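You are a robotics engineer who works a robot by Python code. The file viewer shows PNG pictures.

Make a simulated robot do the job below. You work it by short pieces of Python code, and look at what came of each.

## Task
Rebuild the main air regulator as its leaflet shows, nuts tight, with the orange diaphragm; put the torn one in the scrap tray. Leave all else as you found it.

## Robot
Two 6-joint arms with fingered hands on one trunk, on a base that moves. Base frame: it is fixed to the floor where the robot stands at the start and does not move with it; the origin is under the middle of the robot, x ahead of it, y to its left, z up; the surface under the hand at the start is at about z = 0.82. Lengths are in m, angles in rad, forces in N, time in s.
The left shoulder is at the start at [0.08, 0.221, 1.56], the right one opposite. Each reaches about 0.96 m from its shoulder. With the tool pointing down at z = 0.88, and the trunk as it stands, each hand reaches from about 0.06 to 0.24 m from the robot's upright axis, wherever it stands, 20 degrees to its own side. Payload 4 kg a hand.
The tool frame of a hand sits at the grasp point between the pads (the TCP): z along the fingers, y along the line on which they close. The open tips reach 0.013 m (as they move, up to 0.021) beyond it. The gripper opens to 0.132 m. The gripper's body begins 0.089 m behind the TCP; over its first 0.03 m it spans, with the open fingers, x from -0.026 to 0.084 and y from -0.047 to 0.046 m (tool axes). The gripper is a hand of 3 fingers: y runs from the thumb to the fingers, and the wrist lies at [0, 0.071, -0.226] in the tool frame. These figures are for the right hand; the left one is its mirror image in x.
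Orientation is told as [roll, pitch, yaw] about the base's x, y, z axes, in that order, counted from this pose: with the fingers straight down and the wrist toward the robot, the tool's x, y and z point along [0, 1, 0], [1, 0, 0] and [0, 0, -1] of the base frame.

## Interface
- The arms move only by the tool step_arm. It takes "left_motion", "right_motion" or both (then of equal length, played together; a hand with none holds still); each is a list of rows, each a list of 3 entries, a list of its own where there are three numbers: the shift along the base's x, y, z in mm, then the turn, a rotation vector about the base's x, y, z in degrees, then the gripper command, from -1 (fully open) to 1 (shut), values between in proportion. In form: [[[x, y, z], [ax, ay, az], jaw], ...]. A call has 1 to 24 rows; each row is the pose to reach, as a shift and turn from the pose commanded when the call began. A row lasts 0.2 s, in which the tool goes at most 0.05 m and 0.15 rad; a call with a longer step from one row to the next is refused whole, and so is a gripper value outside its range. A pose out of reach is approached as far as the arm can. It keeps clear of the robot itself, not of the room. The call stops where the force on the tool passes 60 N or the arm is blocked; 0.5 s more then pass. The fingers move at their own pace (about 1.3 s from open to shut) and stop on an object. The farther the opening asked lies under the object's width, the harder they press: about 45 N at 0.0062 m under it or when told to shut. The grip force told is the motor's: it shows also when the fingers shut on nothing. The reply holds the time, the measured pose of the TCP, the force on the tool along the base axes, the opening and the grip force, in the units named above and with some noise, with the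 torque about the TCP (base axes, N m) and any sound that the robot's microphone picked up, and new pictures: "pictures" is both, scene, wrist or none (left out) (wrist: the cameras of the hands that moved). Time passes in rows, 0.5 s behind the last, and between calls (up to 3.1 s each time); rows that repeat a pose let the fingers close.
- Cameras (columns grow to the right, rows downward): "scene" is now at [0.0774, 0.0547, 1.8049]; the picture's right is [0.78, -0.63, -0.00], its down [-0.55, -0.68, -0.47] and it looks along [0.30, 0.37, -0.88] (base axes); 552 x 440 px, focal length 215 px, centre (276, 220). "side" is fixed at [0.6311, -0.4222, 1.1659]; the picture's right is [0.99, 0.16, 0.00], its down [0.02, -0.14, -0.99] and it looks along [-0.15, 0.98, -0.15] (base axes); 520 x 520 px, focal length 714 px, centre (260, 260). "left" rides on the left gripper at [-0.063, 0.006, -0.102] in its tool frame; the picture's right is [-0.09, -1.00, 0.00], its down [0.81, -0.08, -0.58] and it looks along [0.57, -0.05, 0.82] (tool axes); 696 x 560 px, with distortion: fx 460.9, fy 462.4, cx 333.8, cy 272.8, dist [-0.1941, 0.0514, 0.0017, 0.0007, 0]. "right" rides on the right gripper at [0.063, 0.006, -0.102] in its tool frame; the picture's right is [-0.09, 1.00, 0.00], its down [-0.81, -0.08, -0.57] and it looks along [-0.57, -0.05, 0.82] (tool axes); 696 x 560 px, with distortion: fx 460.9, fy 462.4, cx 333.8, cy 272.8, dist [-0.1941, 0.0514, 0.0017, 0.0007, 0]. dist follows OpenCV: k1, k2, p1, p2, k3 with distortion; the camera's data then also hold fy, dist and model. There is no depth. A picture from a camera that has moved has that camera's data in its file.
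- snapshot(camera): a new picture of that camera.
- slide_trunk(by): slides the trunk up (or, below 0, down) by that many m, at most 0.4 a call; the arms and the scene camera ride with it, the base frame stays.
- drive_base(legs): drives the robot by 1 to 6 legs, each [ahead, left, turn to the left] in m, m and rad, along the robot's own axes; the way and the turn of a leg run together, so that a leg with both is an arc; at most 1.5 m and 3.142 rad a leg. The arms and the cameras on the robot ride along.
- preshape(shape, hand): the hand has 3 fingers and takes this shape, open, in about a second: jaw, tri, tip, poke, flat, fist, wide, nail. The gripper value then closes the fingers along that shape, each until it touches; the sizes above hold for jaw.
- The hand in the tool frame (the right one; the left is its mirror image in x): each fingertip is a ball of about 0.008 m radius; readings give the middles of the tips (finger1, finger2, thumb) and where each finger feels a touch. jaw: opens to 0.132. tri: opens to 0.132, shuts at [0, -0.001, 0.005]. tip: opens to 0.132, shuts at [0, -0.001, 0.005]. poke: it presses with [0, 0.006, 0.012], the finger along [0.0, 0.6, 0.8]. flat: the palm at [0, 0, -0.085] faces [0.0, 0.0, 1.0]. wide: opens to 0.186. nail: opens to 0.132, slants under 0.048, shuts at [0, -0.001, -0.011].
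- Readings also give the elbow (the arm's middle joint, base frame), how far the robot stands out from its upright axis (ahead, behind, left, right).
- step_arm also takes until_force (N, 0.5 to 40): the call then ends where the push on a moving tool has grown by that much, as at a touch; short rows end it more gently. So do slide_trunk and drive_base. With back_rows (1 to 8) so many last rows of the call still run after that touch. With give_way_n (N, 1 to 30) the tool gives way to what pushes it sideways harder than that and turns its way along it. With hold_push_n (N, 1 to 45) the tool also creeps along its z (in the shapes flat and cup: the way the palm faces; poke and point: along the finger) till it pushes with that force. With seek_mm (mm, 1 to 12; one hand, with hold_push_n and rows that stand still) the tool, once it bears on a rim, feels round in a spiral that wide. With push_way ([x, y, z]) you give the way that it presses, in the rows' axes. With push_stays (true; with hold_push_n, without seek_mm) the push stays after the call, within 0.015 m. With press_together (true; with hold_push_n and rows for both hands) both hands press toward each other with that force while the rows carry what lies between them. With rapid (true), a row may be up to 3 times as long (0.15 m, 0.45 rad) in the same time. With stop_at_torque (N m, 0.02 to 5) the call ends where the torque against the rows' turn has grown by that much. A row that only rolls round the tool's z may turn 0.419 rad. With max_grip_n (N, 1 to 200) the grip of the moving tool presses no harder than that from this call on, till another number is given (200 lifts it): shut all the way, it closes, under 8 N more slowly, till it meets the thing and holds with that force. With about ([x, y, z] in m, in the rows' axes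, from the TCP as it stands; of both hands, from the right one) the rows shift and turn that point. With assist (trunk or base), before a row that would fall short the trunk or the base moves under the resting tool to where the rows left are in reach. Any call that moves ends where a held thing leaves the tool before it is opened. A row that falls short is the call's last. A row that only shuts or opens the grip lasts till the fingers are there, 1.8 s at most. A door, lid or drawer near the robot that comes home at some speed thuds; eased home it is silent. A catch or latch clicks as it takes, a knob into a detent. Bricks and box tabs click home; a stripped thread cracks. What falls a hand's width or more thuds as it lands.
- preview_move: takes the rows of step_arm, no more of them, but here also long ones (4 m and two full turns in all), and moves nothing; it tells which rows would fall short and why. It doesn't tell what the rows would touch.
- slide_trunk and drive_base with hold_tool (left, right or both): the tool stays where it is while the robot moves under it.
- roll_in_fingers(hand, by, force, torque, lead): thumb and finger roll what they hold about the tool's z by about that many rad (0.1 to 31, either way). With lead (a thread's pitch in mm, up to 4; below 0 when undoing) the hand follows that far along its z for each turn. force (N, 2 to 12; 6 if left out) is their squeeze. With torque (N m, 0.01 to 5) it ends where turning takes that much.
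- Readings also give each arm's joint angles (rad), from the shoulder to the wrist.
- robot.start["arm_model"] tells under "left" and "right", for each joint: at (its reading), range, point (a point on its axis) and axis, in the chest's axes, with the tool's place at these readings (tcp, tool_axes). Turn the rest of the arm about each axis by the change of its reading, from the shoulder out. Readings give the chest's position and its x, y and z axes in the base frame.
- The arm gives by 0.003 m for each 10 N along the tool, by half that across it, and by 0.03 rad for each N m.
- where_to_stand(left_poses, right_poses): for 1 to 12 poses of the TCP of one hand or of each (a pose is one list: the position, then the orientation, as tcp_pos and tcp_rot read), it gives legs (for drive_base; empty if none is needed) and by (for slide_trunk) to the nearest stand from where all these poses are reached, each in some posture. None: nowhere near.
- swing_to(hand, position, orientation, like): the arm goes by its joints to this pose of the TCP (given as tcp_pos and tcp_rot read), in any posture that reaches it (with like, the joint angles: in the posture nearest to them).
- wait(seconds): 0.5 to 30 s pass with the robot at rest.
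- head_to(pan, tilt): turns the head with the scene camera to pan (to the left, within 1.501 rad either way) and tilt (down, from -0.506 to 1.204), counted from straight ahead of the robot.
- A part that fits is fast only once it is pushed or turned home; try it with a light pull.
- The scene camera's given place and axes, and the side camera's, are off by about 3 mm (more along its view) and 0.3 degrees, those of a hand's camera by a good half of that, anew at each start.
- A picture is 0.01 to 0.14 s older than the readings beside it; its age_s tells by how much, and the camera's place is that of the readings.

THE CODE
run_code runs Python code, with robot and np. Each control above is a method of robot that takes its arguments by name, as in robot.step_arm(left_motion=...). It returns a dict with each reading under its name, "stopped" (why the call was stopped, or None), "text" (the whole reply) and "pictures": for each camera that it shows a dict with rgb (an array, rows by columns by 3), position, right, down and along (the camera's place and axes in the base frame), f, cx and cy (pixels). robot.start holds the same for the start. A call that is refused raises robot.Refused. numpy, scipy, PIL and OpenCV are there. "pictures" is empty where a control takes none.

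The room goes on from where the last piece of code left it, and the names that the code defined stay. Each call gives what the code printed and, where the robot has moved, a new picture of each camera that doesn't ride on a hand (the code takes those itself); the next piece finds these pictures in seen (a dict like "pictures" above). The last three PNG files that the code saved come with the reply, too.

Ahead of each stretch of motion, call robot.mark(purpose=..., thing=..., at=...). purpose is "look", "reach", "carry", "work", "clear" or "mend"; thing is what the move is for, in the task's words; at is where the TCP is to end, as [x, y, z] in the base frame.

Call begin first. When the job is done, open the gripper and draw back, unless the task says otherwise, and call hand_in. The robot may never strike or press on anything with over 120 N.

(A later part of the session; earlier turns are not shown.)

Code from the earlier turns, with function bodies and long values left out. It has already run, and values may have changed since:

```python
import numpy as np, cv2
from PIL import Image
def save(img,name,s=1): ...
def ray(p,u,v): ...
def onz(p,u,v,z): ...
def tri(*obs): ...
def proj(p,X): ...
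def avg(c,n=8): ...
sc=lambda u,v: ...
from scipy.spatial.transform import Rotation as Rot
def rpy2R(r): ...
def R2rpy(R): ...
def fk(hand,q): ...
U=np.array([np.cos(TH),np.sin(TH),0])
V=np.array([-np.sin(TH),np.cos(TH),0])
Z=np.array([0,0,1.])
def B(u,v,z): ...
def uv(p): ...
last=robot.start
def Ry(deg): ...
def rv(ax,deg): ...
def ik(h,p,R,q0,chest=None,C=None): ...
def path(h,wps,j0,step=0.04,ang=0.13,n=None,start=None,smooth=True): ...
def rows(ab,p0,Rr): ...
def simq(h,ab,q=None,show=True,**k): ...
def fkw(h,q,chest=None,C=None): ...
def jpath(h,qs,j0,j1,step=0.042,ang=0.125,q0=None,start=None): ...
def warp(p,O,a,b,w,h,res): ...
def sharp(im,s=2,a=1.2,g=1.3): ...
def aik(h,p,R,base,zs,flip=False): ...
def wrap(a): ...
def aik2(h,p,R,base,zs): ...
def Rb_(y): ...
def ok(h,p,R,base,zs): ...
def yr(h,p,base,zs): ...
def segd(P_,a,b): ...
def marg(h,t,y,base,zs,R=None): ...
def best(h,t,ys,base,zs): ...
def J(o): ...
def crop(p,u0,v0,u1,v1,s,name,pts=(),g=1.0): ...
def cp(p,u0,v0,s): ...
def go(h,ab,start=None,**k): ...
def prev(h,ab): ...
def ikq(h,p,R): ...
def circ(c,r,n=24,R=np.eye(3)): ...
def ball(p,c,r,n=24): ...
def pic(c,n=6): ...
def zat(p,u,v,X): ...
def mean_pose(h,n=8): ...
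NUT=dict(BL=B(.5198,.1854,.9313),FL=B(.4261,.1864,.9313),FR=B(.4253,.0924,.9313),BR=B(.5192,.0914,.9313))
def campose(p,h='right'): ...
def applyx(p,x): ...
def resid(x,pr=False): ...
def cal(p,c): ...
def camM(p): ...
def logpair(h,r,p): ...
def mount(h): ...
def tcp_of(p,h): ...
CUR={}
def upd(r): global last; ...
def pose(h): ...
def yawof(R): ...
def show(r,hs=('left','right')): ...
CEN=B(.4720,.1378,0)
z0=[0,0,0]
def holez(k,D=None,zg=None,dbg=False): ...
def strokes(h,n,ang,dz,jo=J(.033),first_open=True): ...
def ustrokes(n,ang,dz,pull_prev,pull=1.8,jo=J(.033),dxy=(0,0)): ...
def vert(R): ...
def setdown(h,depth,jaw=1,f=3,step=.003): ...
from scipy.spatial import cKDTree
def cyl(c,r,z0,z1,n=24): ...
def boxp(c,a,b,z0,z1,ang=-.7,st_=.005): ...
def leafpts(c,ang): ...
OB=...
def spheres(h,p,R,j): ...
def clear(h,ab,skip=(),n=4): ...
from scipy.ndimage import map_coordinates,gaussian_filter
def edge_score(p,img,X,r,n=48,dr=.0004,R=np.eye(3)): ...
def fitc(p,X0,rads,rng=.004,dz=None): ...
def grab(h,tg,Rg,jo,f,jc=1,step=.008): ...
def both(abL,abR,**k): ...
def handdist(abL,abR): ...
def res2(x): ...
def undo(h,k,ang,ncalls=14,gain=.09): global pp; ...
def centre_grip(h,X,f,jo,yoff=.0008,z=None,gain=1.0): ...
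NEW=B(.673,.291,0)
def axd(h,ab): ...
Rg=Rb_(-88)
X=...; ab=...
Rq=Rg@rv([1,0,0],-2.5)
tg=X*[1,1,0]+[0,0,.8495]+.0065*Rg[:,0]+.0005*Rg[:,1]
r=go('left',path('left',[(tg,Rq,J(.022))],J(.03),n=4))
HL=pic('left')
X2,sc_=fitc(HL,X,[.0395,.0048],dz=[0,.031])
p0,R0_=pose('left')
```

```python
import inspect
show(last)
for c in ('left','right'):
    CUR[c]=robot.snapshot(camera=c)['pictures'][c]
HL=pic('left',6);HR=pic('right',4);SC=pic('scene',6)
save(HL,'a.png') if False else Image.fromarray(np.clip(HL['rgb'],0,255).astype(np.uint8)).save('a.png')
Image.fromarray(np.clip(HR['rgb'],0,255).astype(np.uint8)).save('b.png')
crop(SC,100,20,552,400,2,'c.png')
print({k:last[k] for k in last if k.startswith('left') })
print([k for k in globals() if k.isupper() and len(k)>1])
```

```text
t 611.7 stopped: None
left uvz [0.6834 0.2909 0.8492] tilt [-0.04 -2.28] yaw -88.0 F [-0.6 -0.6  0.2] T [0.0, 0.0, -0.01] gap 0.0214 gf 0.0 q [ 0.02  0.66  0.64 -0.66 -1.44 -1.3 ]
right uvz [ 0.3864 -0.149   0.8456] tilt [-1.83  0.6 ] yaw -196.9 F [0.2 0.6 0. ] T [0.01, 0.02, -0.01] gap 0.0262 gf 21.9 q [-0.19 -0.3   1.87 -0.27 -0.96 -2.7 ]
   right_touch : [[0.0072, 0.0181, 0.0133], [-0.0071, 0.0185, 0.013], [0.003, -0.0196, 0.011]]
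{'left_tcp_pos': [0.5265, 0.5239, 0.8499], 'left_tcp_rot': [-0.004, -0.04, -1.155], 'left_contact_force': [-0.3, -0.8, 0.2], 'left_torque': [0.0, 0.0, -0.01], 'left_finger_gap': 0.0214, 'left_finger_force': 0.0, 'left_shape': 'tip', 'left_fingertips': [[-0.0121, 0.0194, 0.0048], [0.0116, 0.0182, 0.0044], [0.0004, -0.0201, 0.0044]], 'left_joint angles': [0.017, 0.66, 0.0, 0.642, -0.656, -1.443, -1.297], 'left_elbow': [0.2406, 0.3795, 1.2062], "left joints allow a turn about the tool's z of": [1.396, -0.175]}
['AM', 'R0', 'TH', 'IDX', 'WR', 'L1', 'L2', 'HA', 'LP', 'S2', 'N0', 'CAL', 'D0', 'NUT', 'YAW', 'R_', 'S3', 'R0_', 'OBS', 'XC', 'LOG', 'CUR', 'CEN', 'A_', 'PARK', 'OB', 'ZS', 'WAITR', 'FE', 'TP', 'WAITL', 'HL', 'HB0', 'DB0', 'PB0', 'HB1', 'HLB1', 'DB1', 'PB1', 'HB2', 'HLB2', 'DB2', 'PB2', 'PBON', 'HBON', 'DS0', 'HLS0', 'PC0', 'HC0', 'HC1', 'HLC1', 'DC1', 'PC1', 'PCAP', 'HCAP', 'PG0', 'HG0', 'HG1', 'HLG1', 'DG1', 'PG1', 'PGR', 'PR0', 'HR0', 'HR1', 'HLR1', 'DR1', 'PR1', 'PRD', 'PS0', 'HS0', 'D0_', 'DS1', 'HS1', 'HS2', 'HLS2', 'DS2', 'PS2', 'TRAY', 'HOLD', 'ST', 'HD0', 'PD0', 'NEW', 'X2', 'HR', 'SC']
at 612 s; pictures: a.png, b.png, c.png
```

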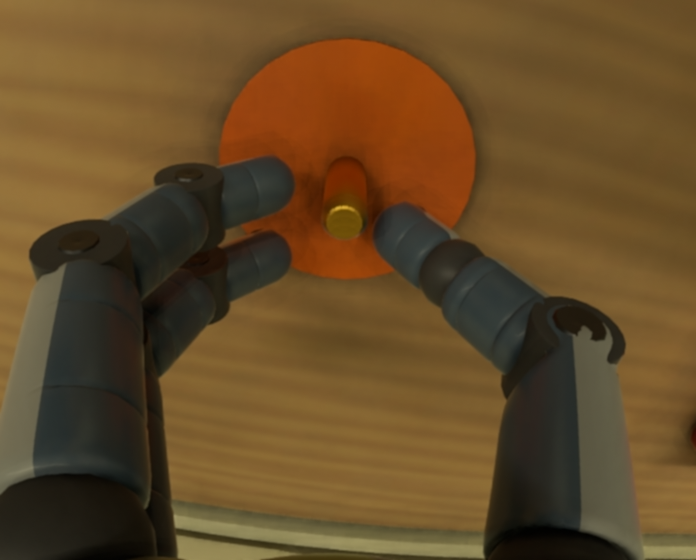

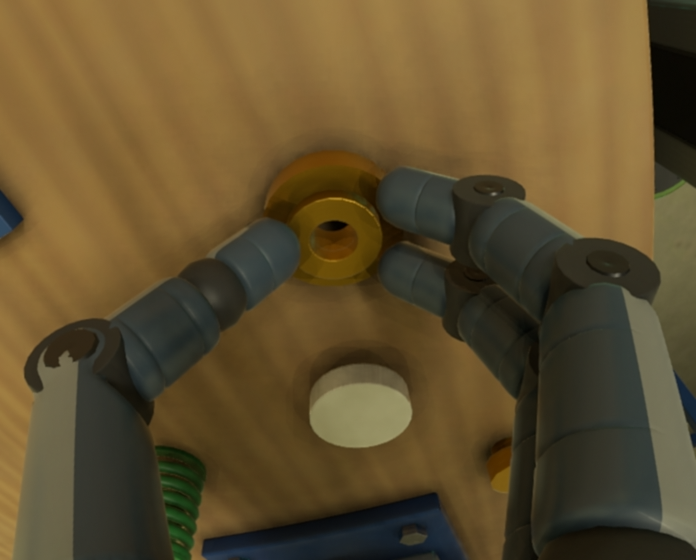

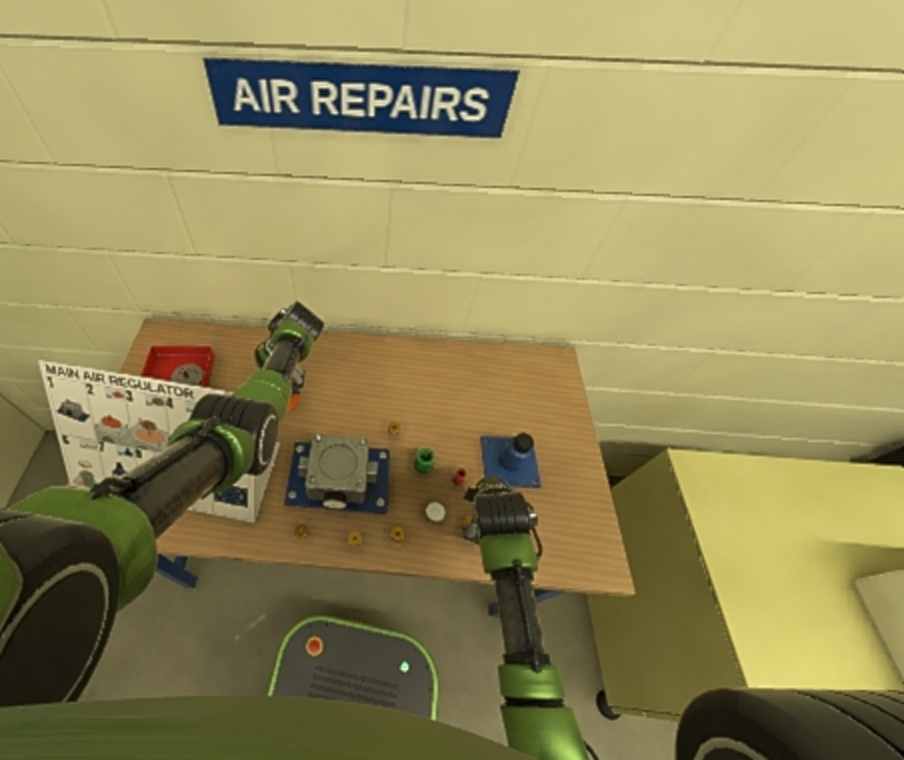

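```python
p0,R_=pose('left')
robot.mark(purpose='reach',thing='orange diaphragm',at=p0.tolist())
d=R_@np.array([-.0007,-.0008,0]);d[2]=0
r=upd(robot.step_arm(left_motion=[[(d*1000).round(2).tolist(),z0,J(.021)],[(d*1000).round(2).tolist(),z0,1]],max_grip_n=7))
show(r,['left']);print(r['left_fingertips'])
HL=pic('left',6);Image.fromarray(np.clip(HL['rgb'],0,255).astype(np.uint8)).save('a.png')
```

```text
t 613.4 stopped: None
left uvz [0.6817 0.2918 0.8488] tilt [-0.05 -2.35] yaw -88.0 F [ 0.3  0.1 -0.1] T [0.01, -0.03, 0.03] gap 0.005 gf 6.3 q [ 0.02  0.66  0.65 -0.66 -1.44 -1.3 ]
   left_touch : [[-0.0099, 0.0061, 0.0059], None, [-0.0052, -0.0047, 0.0043]]
   right_touch : [[0.0067, 0.0182, 0.0124], [-0.0068, 0.0178, 0.014], [0.0032, -0.0205, 0.0127]]
[[-0.0125, 0.012, 0.005], [0.0121, 0.0042, 0.0043], [-0.0005, -0.0097, 0.0036]]
at 613 s; pictures: scene, side, a.png
```

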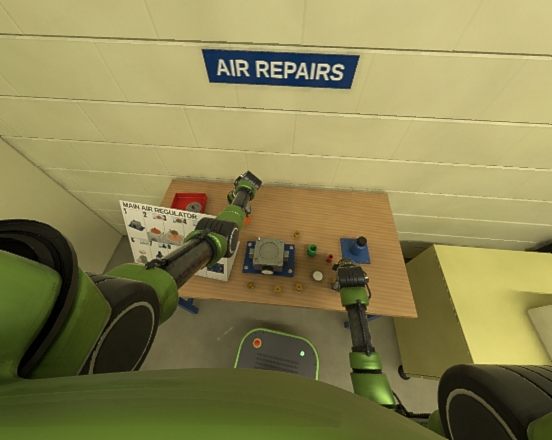

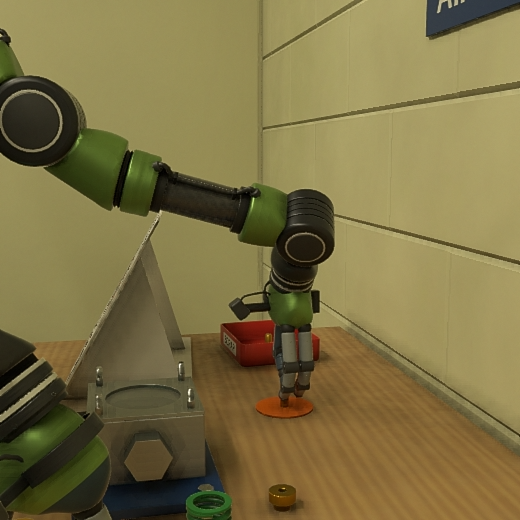

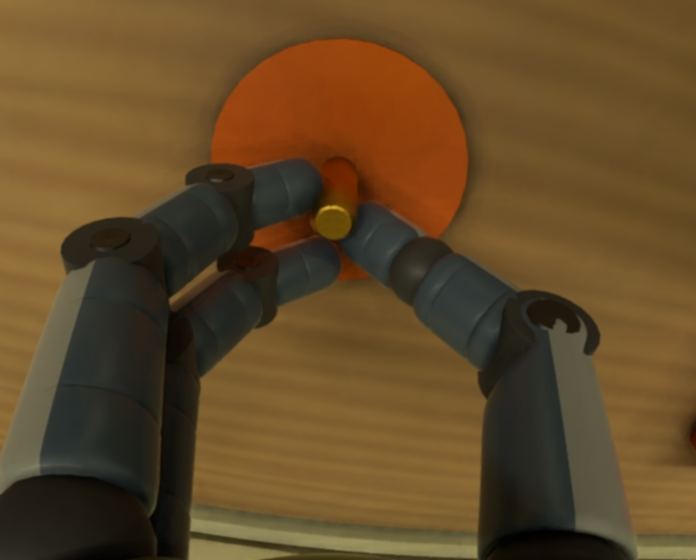

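```python
p0,R_=pose('left');PN0=(p0,R_);HN0=HL
robot.mark(purpose='carry',thing='orange diaphragm',at=B(.472,.138,.933).tolist())
ab=[(p0+Z*z,R_,1) for z in (.003,.008,.016,.026,.036,.042)]
print(axd('left',ab));prev('left',ab)
r=go('left',ab);show(r,['left']);print(r['left_fingertips'])
HL=pic('left',6);D=pic('side',6);Image.fromarray(np.clip(HL['rgb'],0,255).astype(np.uint8)).save('a.png')
crop(D,200,280,370,440,5,'b.png');
```

```text
[0.022, 0.023, 0.023, 0.025, 0.027, 0.029]
6 every row is in reach
t 615.1 stopped: None
left uvz [0.6821 0.2904 0.8908] tilt [ 0.04 -2.74] yaw -88.0 F [-0.4  0.5 -1. ] T [0.0, -0.01, 0.01] gap 0.0052 gf 7.1 q [ 0.02  0.59  0.89 -0.64 -1.58 -1.41]
   left_touch : [[-0.0087, 0.0067, 0.0054], None, [-0.0047, -0.005, 0.004]]
   right_touch : [[0.0068, 0.0175, 0.0137], [-0.0065, 0.0182, 0.0135], [0.0024, -0.0199, 0.0112]]
[[-0.0121, 0.0107, 0.0053], [0.0116, 0.0028, 0.0035], [-0.0005, -0.0097, 0.0036]]
at 615 s; pictures: scene, side, a.png, b.png
```

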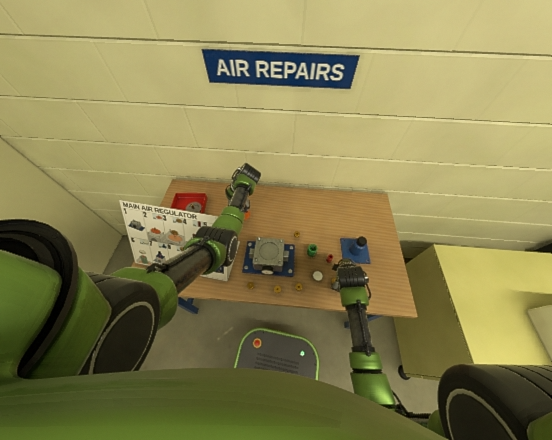

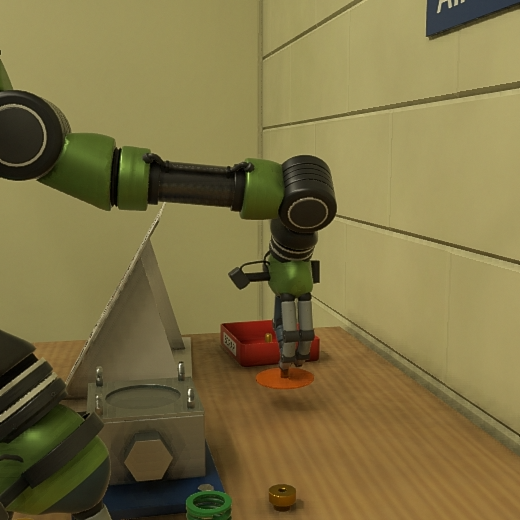

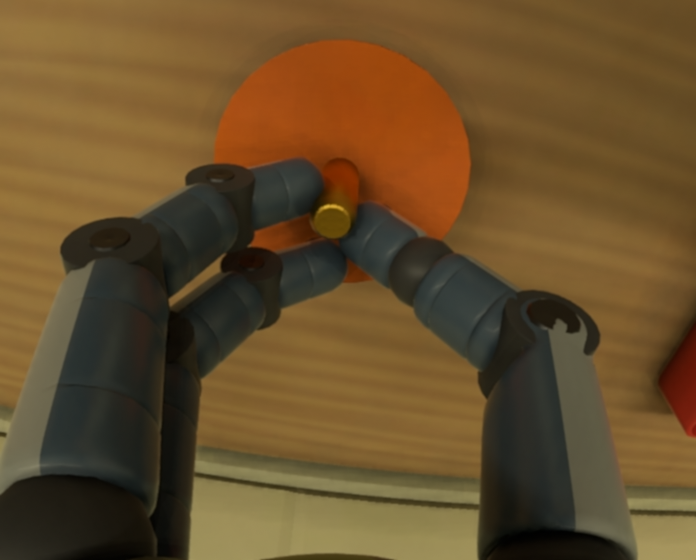

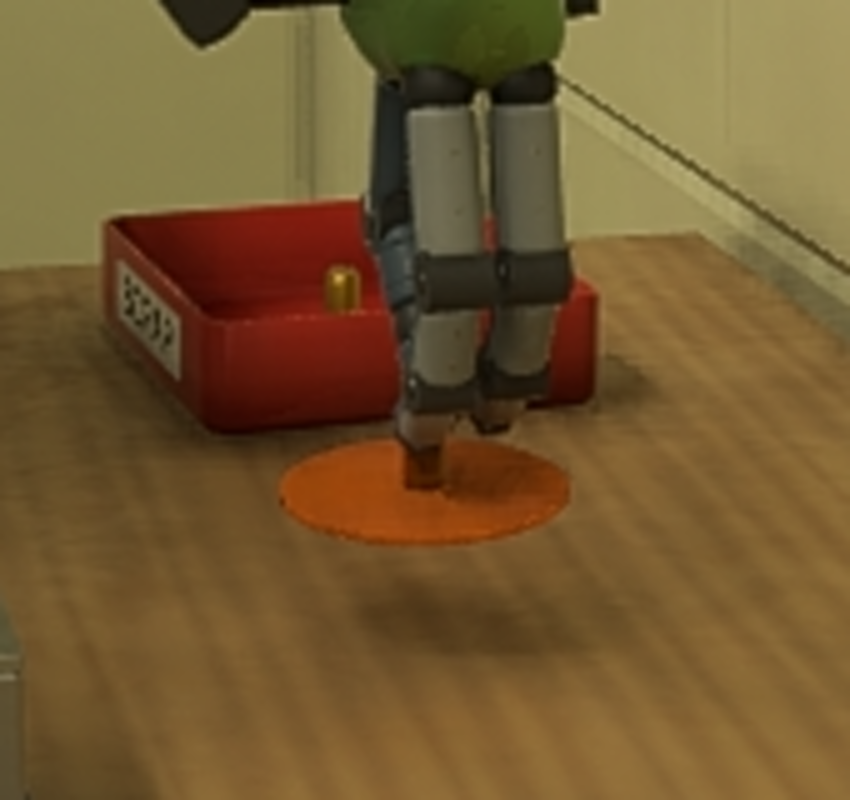

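```python
from scipy.optimize import least_squares
from scipy.ndimage import map_coordinates
def circ3(C,n,r,ang):
    n=n/np.linalg.norm(n);a=np.cross(n,[1,0,0]);a/=np.linalg.norm(a);b=np.cross(n,a)
    return C+r*(np.outer(np.cos(ang),a)+np.outer(np.sin(ang),b))
def discfit(p,C0,r=.0395,h=.0312,dbg=None):
    rgb=gaussian_filter(p['rgb'].astype(float),(.7,.7,0));ratio=(rgb[...,0]-rgb[...,1])/(rgb[...,0]+rgb[...,1]+1)
    ang=np.linspace(0,2*np.pi,120,endpoint=False)
    x=np.zeros(5)
    def mod(x): return C0+x[:3]*1e-3,np.array([x[3]*.01,x[4]*.01,1.])
    for it in range(3):
        C,n=mod(x);P=proj(p,circ3(C,n,r,ang));c=proj(p,C[None])[0]
        T=np.roll(P,-1,0)-np.roll(P,1,0);N=np.c_[T[:,1],-T[:,0]];N/=np.linalg.norm(N,axis=1)[:,None];N*=np.sign(((P-c)*N).sum(1))[:,None]
        s=np.arange(-12,12.01,.25);E=[];I=[]
        for i in range(len(ang)):
            q=P[i]+s[:,None]*N[i];v=map_coordinates(ratio,[q[:,1],q[:,0]],order=1)
            if v[:8].mean()>.36 and v[-8:].mean()<.25 and v[-8:].mean()>.08:
                m=(v[:8].mean()+v[-8:].mean())/2;k=np.where(v<m)[0][0];E.append(q[k]);I.append(i)
        E=np.array(E)
        def res(x):
            C,n=mod(x);P=proj(p,circ3(C,n,r,ang[I]));return ((P-E)*N[I]).sum(1)
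        o=least_squares(res,x,loss='soft_l1',f_scale=.5);x=o.x
    C,n=mod(x);n/=np.linalg.norm(n)
    return C,n,len(I),np.std(o.fun)
for p,P in ((HN0,PN0),(HL,pose('left'))):
    C0=P[0]+P[1]@np.array([-.0076,.0007,0]);C0[2]=P[0][2]-.0275
    C,n,k,s=discfit(p,C0);print(uv(C),np.degrees([n@U,n@V]).round(2),k,s,P[1].T@(C-P[0]),np.degrees(P[1].T@n)[:2])
```

```text
[0.6741 0.291  0.8242] [-0.48 -0.63] 73 0.22213920133852766 [-0.0075 -0.0004  0.0246] [-0.6303  2.9676]
[0.6752 0.29   0.8659] [-1.48 -2.1 ] 58 0.3512775771984713 [-0.007  -0.001   0.0249] [-1.614   4.7689]
at 615 s; pictures: none, as the robot has not moved
```

```python
p0,R_=pose('left')
C0=p0+R_@np.array([-.007,-.001,.025]);C,n,k,s=discfit(HL,C0,r=.04);print(uv(C),np.degrees([n@U,n@V]),k,s)
Cb,nb,k,s=discfit(HN0,PN0[0]+PN0[1]@np.array([-.007,-.001,.025]),r=.04);print(uv(Cb),np.degrees([nb@U,nb@V]))
n=n-(nb-Z);n/=np.linalg.norm(n)
ct=R_.T@(C-p0);nt=R_.T@n
def level(R,nt):
    w=R@nt;ax=np.cross(w,Z);return Rot.from_rotvec(ax/np.linalg.norm(ax)*np.arcsin(np.linalg.norm(ax))).as_matrix()@R
Rg=level(Rb_(-120),nt);print('tilt',np.degrees([Rg[:,2]@U,Rg[:,2]@V]))
Cg=CEN.copy();Cg[2]=.938
tg=Cg-Rg@ct;print(uv(tg))
ab=path('left',[(B(.672,.28,.935),level(Rb_(-92),nt),1),(B(.59,.215,.975),level(Rb_(-106),nt),1),(tg+Z*.008,Rg,1),(tg,Rg,1)],1,step=.025,ang=.08)
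print(len(ab),axd('left',ab));prev('left',ab);print(clear('left',ab,skip=('new',)))
print(handdist(ab,[(*pose('right'),1)]))
for p,R,j in ab: print(uv(p+R@ct),end=' ')
```

```text
[0.6759 0.2901 0.8643] [-1.4156 -2.0123] 58 0.3412315688416148
[0.6748 0.291  0.8225] [-0.498  -0.6475]
tilt [-2.9158 -3.0072]
[0.4782 0.1351 0.9644]
15 [0.032, 0.039, 0.044, 0.052, 0.063, 0.076, 0.091, 0.105, 0.119, 0.132, 0.148, 0.164, 0.176, 0.182, 0.179]
15 every row is in reach
[(0.034, 'studs', 'tip', 10), (0.038, 'leaf', 'cam', 6), (0.045, 'body', 'tip', 14), (0.158, 'nBR', 'tip', 14)]
(np.float64(0.175), 14, 'wrist', 'wrist')
[0.6745 0.2884 0.8765] [0.6695 0.2835 0.8985] [0.6624 0.277  0.9129] [0.6506 0.2673 0.9243] [0.6346 0.2547 0.9344] [0.6162 0.2408 0.9423] [0.5975 0.2267 0.9473] [0.5799 0.2136 0.9486] [0.5597 0.199  0.9486] [0.5367 0.1827 0.9484] [0.5137 0.1665 0.9482] [0.4933 0.1524 0.9477] [0.4786 0.1422 0.9471] [0.4721 0.1378 0.9461] [0.472  0.1378 0.938 ]
at 615 s; pictures: scene, side
```

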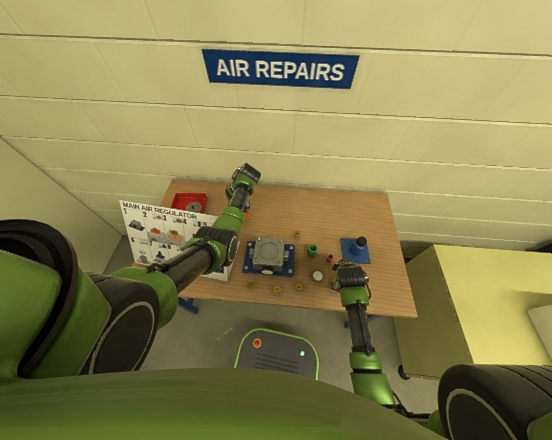

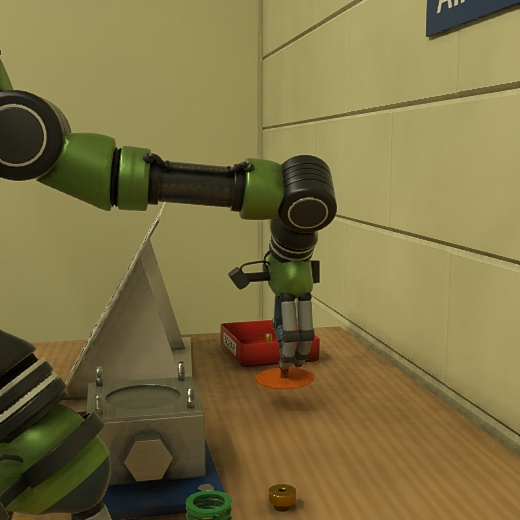

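```python
r=go('left',ab);show(r,['left']);print(r['left_fingertips'])
HL=pic('left',6);D=pic('side',8);Image.fromarray(np.clip(HL['rgb'],0,255).astype(np.uint8)).save('a.png')
crop(D,60,320,230,450,6,'b.png');
p0,R_=pose('left');C,n,k,s=discfit(HL,p0+R_@ct,r=.04);print(uv(C),np.degrees([n@U,n@V]),k,s,R_.T@(C-p0))
```

```text
t 618.5 stopped: None
left uvz [0.478  0.1357 0.9651] tilt [-2.79 -2.8 ] yaw -119.9 F [-0.5  0.3 -0.9] T [0.0, 0.01, 0.0] gap 0.0043 gf 7.0 q [-0.41  0.08  1.86 -0.67 -1.88 -1.8 ]
   left_touch : [[-0.0087, 0.0068, 0.0045], None, [-0.0054, -0.0049, 0.0042]]
   right_touch : [[0.007, 0.0179, 0.0134], [-0.0074, 0.0184, 0.0135], [0.0034, -0.0197, 0.0112]]
[[-0.0121, 0.0107, 0.0053], [0.0116, 0.0028, 0.0035], [0.0, -0.0102, 0.0037]]
Traceback (most recent call last):
  File "code89", line 5, in <module>
    p0,R_=pose('left');C,n,k,s=discfit(HL,p0+R_@ct,r=.04);print(uv(C),np.degrees([n@U,n@V]),k,s,R_.T@(C-p0))
                               ~~~~~~~^^^^^^^^^^^^^^^^^^^
  File "code87", line 24, in discfit
    o=least_squares(res,x,loss='soft_l1',f_scale=.5);x=o.x
  File "code87", line 23, in res
    C,n=mod(x);P=proj(p,circ3(C,n,r,ang[I]));return ((P-E)*N[I]).sum(1)
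                 ~~~~^^^^^^^^^^^^^^^^^^^^^^^
  File "code2", line 23, in proj
    return cv2.projectPoints(c,np.zeros(3),np.zeros(3),K,np.array(p['dist']))[0][:,0]
           ~~~~~~~~~~~~~~~~~~~~~~~~~~~~~~~~~~~~~~~~~~~~~~~~~~~~~~~~~~~~~~~~~~~~~^^^^^
TypeError: 'NoneType' object is not subscriptable
at 618 s; pictures: scene, side, a.png, b.png
```

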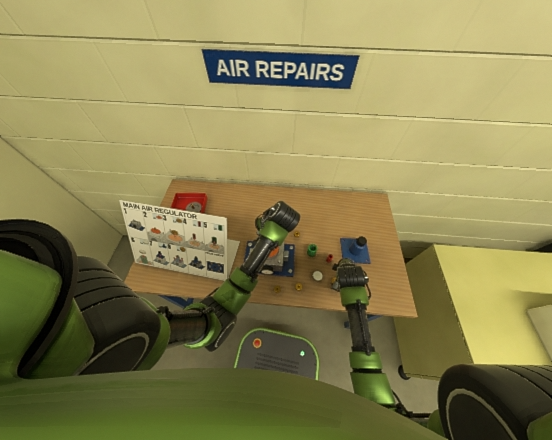

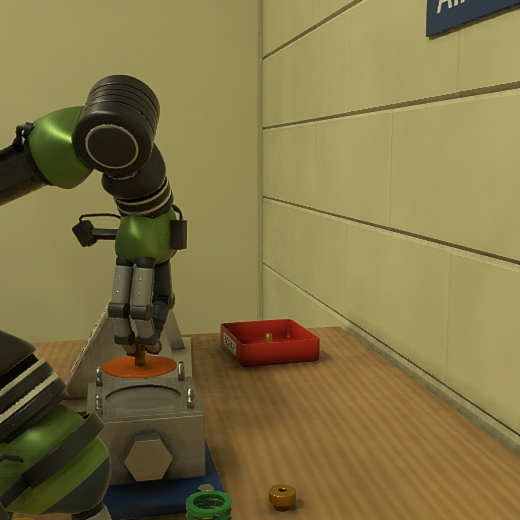

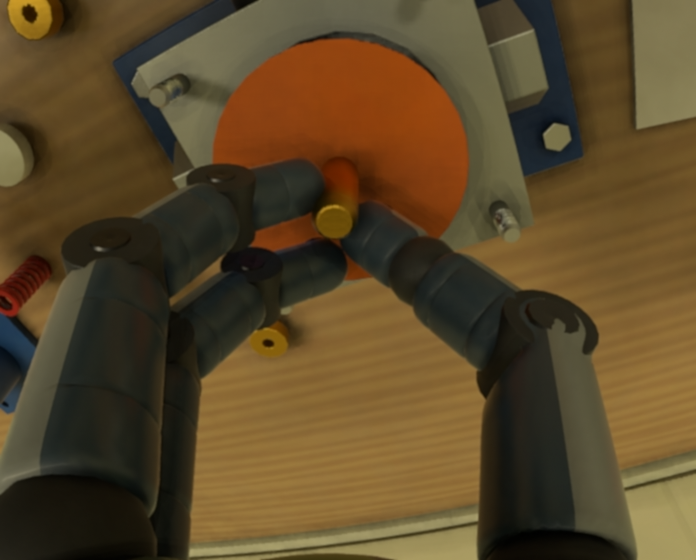

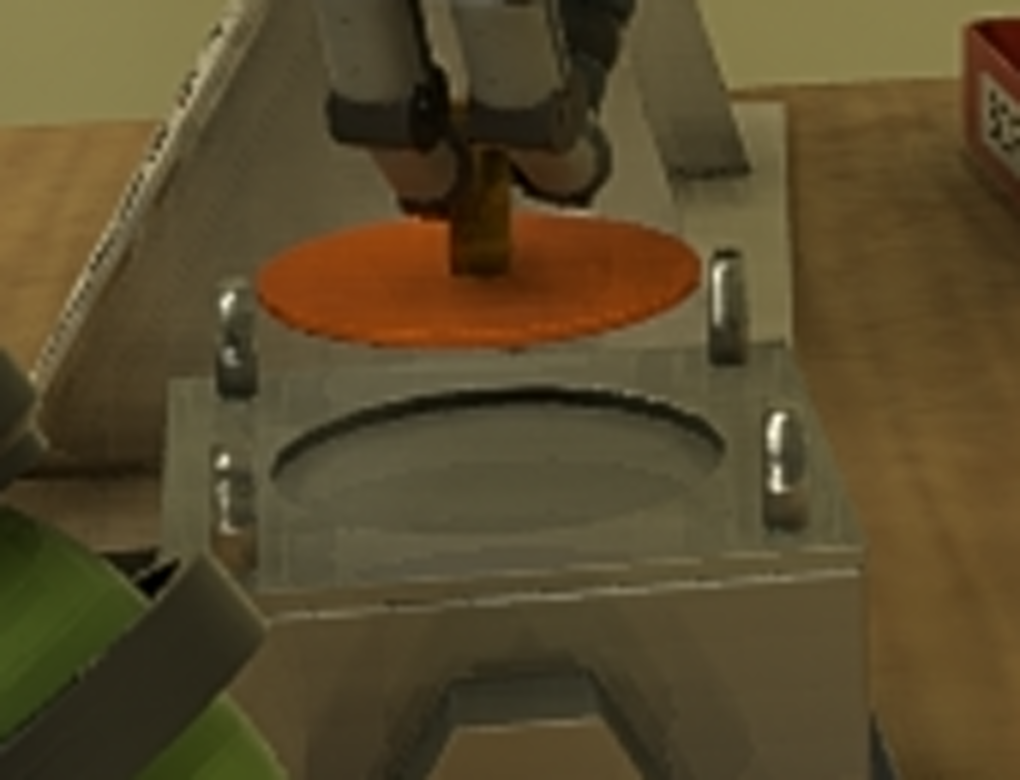

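```python
def discfit(p,C0,r=.04,rng=12,fixn=None,fixz=False):
    rgb=gaussian_filter(p['rgb'].astype(float),(.6,.6,0));ratio=(rgb[...,0]-rgb[...,1])/(rgb[...,0]+rgb[...,1]+1);dif=rgb[...,0]-rgb[...,1]
    ang=np.linspace(0,2*np.pi,120,endpoint=False)
    x=np.zeros(5)
    def mod(x): return C0+x[:3]*1e-3*np.array([1,1,0 if fixz else 1]),(np.array([x[3]*.01,x[4]*.01,1.]) if fixn is None else fixn)
    for it in range(3):
        C,n=mod(x);P=proj(p,circ3(C,n,r,ang));c=proj(p,C[None])[0]
        T=np.roll(P,-1,0)-np.roll(P,1,0);N=np.c_[T[:,1],-T[:,0]];N/=np.linalg.norm(N,axis=1)[:,None];N*=np.sign(((P-c)*N).sum(1))[:,None]
        s=np.linspace(-rng,rng,97);E=[];I=[]
        for i in range(len(ang)):
            q=P[i]+s[:,None]*N[i];v=map_coordinates(ratio,[q[:,1],q[:,0]],order=1);w=map_coordinates(dif,[q[:,1],q[:,0]],order=1);o_=map_coordinates(rgb[...,0]-rgb[...,2],[q[:,1],q[:,0]],order=1)
            if v[:8].mean()>.33 and v[-8:].mean()<.25 and o_[-16:].min()>5:
                m=(w[:8].mean()+w[-8:].mean())/2;k=np.where(w<m)[0][0];E.append(q[k]);I.append(i)
        E=np.array(E)
        def res(x):
            C,n=mod(x);P=proj(p,circ3(C,n,r,ang[I]));return np.r_[((P-E)*N[I]).sum(1),x*1e-3]
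        o=least_squares(res,x,loss='soft_l1',f_scale=.5);x=o.x
    C,n=mod(x);n=n/np.linalg.norm(n)
    return C,n,len(I),np.std(o.fun)
C,n,k,s=discfit(HL,p0+R_@ct);print('hand',uv(C),np.degrees([n@U,n@V]),k,s,R_.T@(C-p0))
Cs,ns,k,s=discfit(D,C,rng=4);print('side',uv(Cs),np.degrees([ns@U,ns@V]),k,s)
Cr=CEN.copy();Cr[2]=.905
pts=[circ(Cr,.041,60),circ3(C,n,.04,np.linspace(0,6.28,60))]
for k in NUT:
    a=NUT[k].copy();a[2]=.905;b=a.copy();b[2]=.926;pts+=[circ(a,.004,10),circ(b,.003,10)]
crop(HL,120,0,560,290,3,'a.png',pts);crop(D,80,340,210,430,8,'b.png',pts);
```

```text
hand [0.4715 0.1384 0.9379] [0.2581 0.8105] 73 0.6812110950393304 [-0.0064 -0.0009  0.0273]
side [0.4693 0.1366 0.9393] [ 0.5023 -1.4334] 115 0.1901033376404231
at 618 s; pictures: a.png, b.png
```

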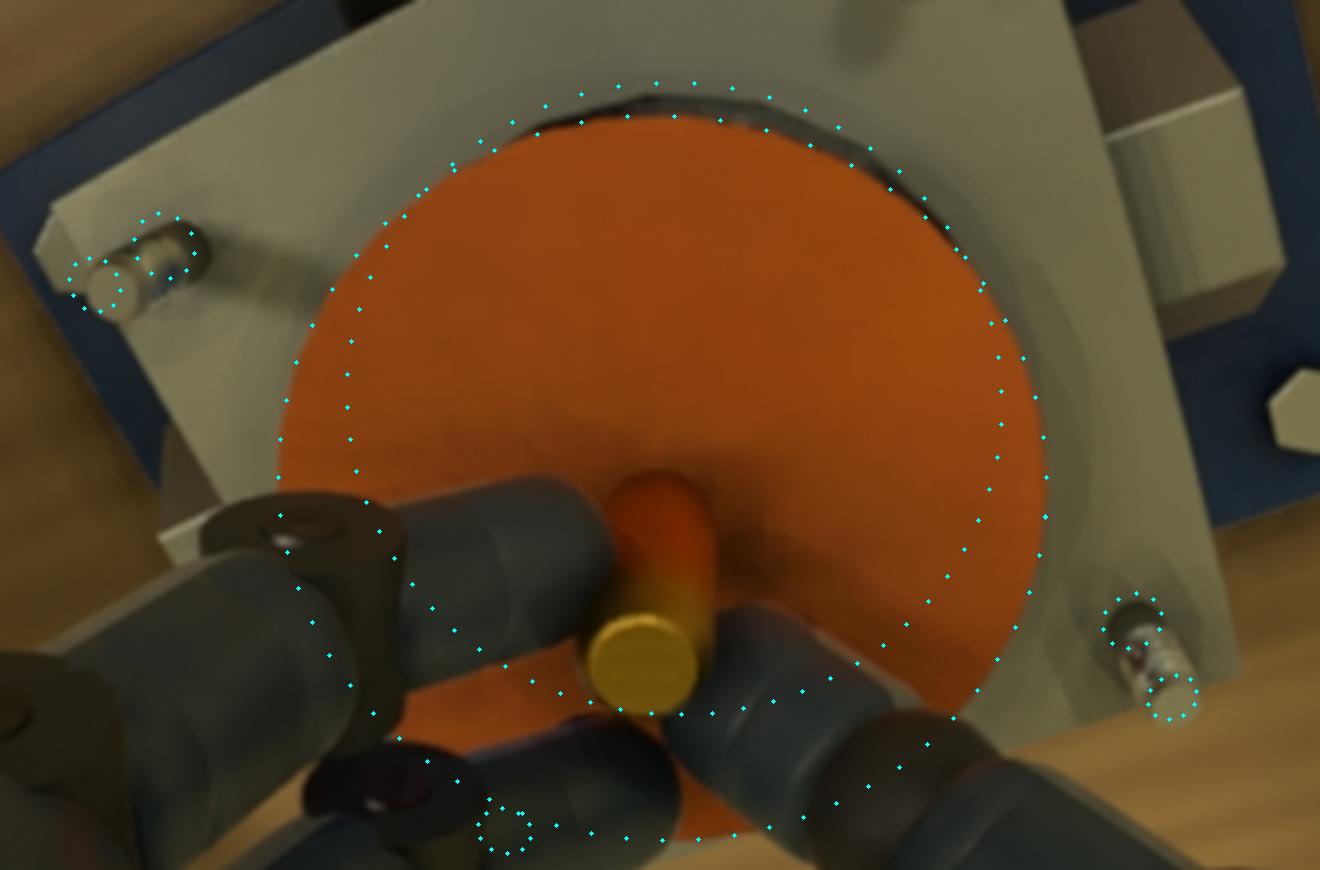

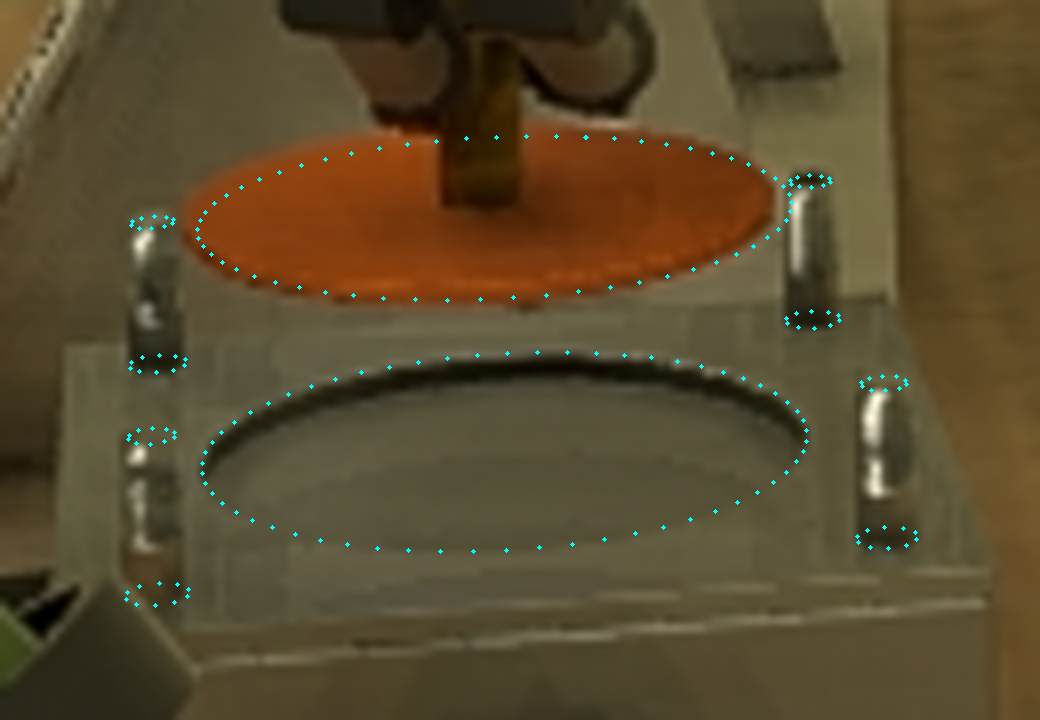

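```python
def refine(p,X,px,wr=.3):
    X=np.array(X);px=np.array(px,float)
    def mk(x):
        q=dict(p);Rr=Rot.from_rotvec(x[3:]*1e-3).as_matrix();q['position']=np.array(p['position'])+x[:3]*1e-3
        for k in ('right','down','along'): q[k]=Rr@np.array(p[k])
        return q
    o=least_squares(lambda x:np.r_[(proj(mk(x),X)-px).ravel(),x[:3]*.05,x[3:]*wr],np.zeros(6))
    return mk(o.x),o.x,o.fun[:2*len(X)]
def at(k,z): a=NUT[k].copy();a[2]=z;return a
cpx=lambda x,y,u0,v0,s:((x+.5)/s-.5+u0,(y+.5)/s-.5+v0)
q,x,f=refine(HL,[at('FR',.926),at('BL',.926),at('FR',.905),at('BL',.905)],[cpx(112,291,120,0,3),cpx(1173,703,120,0,3),cpx(182,250,120,0,3),cpx(1136,627,120,0,3)])
print(uv(x[:3]),x[3:],f.round(1))
C,n,k,s=discfit(q,C);print('hand',uv(C),np.degrees([n@U,n@V]),k,s)
pts=[circ(Cr,.041,60)]
crop(q,120,0,560,290,3,'a.png',pts);
```

```text
[-1.7313 -0.4099  1.808 ] [-1.3351  0.1247  2.6871] [ 0.3 -0.   0.6 -0.4 -0.6  0.7 -0.3 -0.3]
hand [0.4698 0.1379 0.9397] [0.2516 0.7599] 73 0.6839681488761519
at 618 s; pictures: a.png
```

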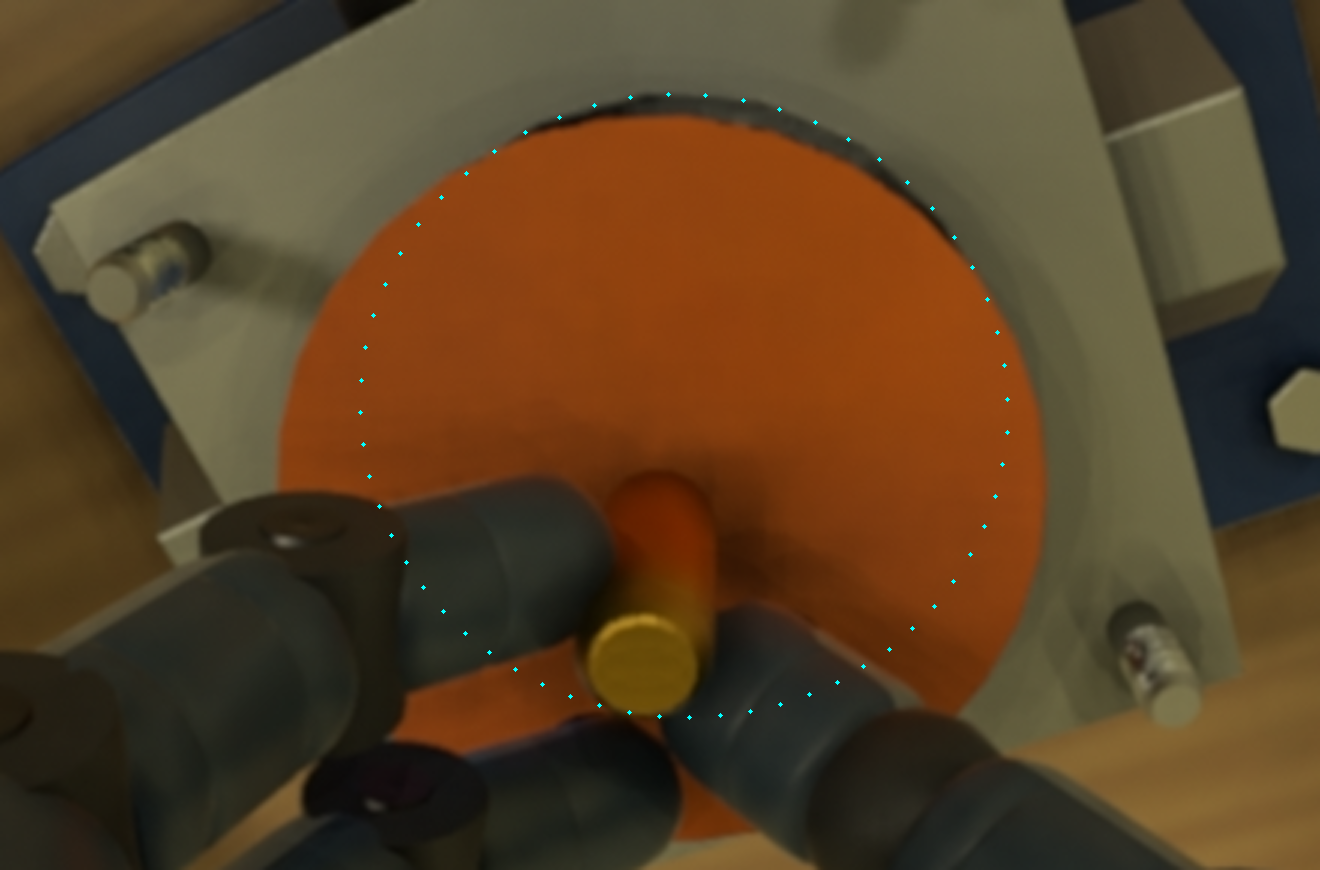

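```python
def rel(h,dl,jaw,**k): return upd(robot.step_arm(**{h+'_motion':[[(B(*d)*1000).round(2).tolist(),z0,jaw] for d in dl]},**k))
print(B(0,0,0))
r=rel('left',[(.0012,0,-.005),(.0025,-.0001,-.014),(.0025,-.0001,-.023),(.0025,-.0001,-.028),(.0025,-.0001,-.030)],1);show(r,['left'])
HL=pic('left',6);D=pic('side',8)
p0,R_=pose('left');C,n,k,s=discfit(HL,p0+R_@ct);print('hand',uv(C),np.degrees([n@U,n@V]),k,s,R_.T@(C-p0))
Cs,ns,k,s=discfit(D,C,rng=4);print('side',uv(Cs),np.degrees([ns@U,ns@V]),k,s)
crop(HL,100,0,600,330,2,'a.png');crop(D,80,340,210,430,8,'b.png');
```

```text
[0. 0. 0.]
t 620.0 stopped: None
left uvz [0.4799 0.1352 0.9342] tilt [-2.69 -2.83] yaw -119.9 F [ 0.4  0.2 -0.5] T [-0.02, 0.01, -0.01] gap 0.0043 gf 6.9 q [-0.41  0.07  1.78 -0.65 -1.81 -1.74]
   left_touch : [[-0.0089, 0.0061, 0.005], None, [-0.0056, -0.0053, 0.0039]]
   right_touch : [[0.0068, 0.0176, 0.0131], [-0.0066, 0.0178, 0.0141], [0.0026, -0.0194, 0.0121]]
hand [0.4735 0.1379 0.9073] [0.4686 0.8967] 73 1.096267095677487 [-0.0064 -0.0009  0.027 ]
side [0.4729 0.1373 0.9084] [ 0.3444 -0.5953] 114 0.31818776774508745
at 620 s; pictures: scene, side, a.png, b.png
```

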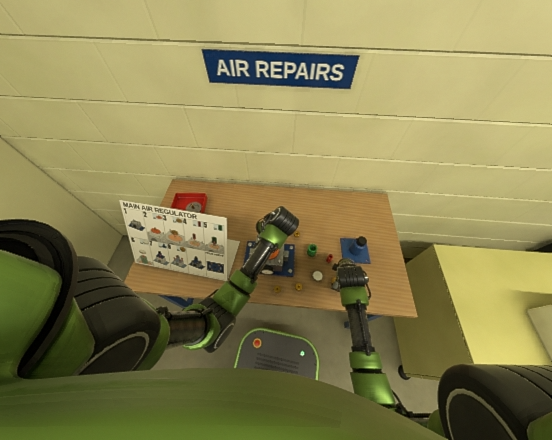

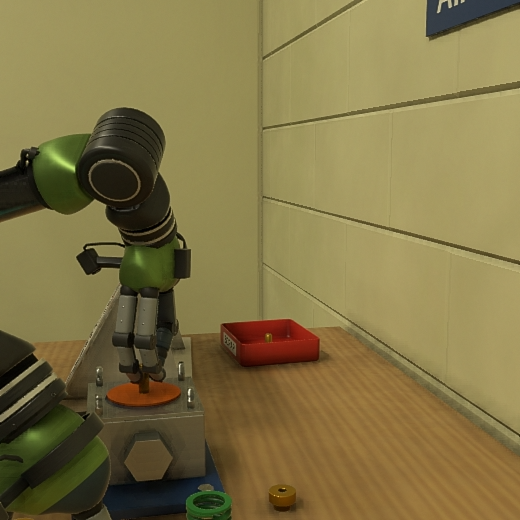

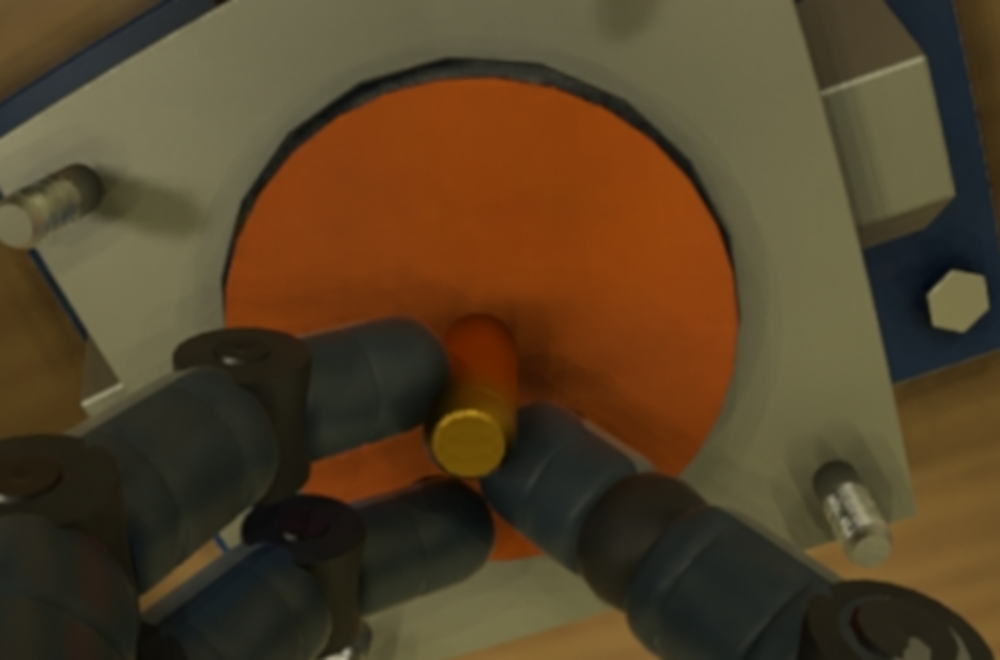

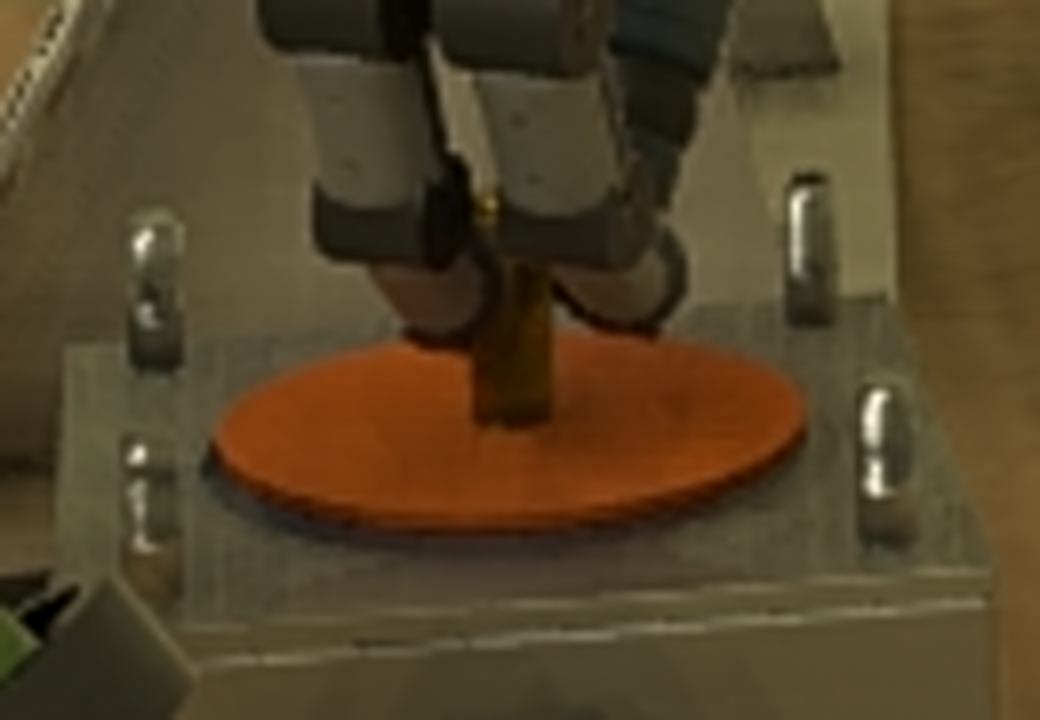

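```python
r=rel('left',[(-.0008,.0001,-.0003),(-.0008,.0001,-.0015),(-.0008,.0001,-.003),(-.0008,.0001,-.0042),(-.0008,.0001,-.0054),(-.0008,.0001,-.0064)],1,until_force=2.5);show(r,['left'])
HL=pic('left',6);D=pic('side',8)
p0,R_=pose('left');C,n,k,s=discfit(HL,p0+R_@ct);print('hand',uv(C),np.degrees([n@U,n@V]),k,s,R_.T@(C-p0))
Cs,ns,k,s=discfit(D,C,rng=4);print('side',uv(Cs),np.degrees([ns@U,ns@V]),k,s)
crop(HL,100,0,600,330,2,'a.png');crop(D,80,340,210,430,8,'b.png');
```

```text
t 621.9 stopped: None
left uvz [0.4799 0.1347 0.9299] tilt [-2.6 -2.9] yaw -120.1 F [0.3 0.4 0.9] T [0.05, 0.0, 0.01] gap 0.0043 gf 7.3 q [-0.41  0.07  1.77 -0.65 -1.8  -1.73]
   left_touch : [[-0.0091, 0.0056, 0.0053], None, [-0.005, -0.0053, 0.0036]]
   right_touch : [[0.0074, 0.0183, 0.0128], [-0.0074, 0.018, 0.0143], [0.0039, -0.0204, 0.012]]
hand [0.4737 0.1377 0.9032] [-1.2077 -0.0076] 74 0.8680818799778398 [-0.0065 -0.0012  0.0268]
side [0.4718 0.1373 0.9041] [0.1841 0.0895] 114 0.4527283501875868
at 622 s; pictures: scene, side, a.png, b.png
```

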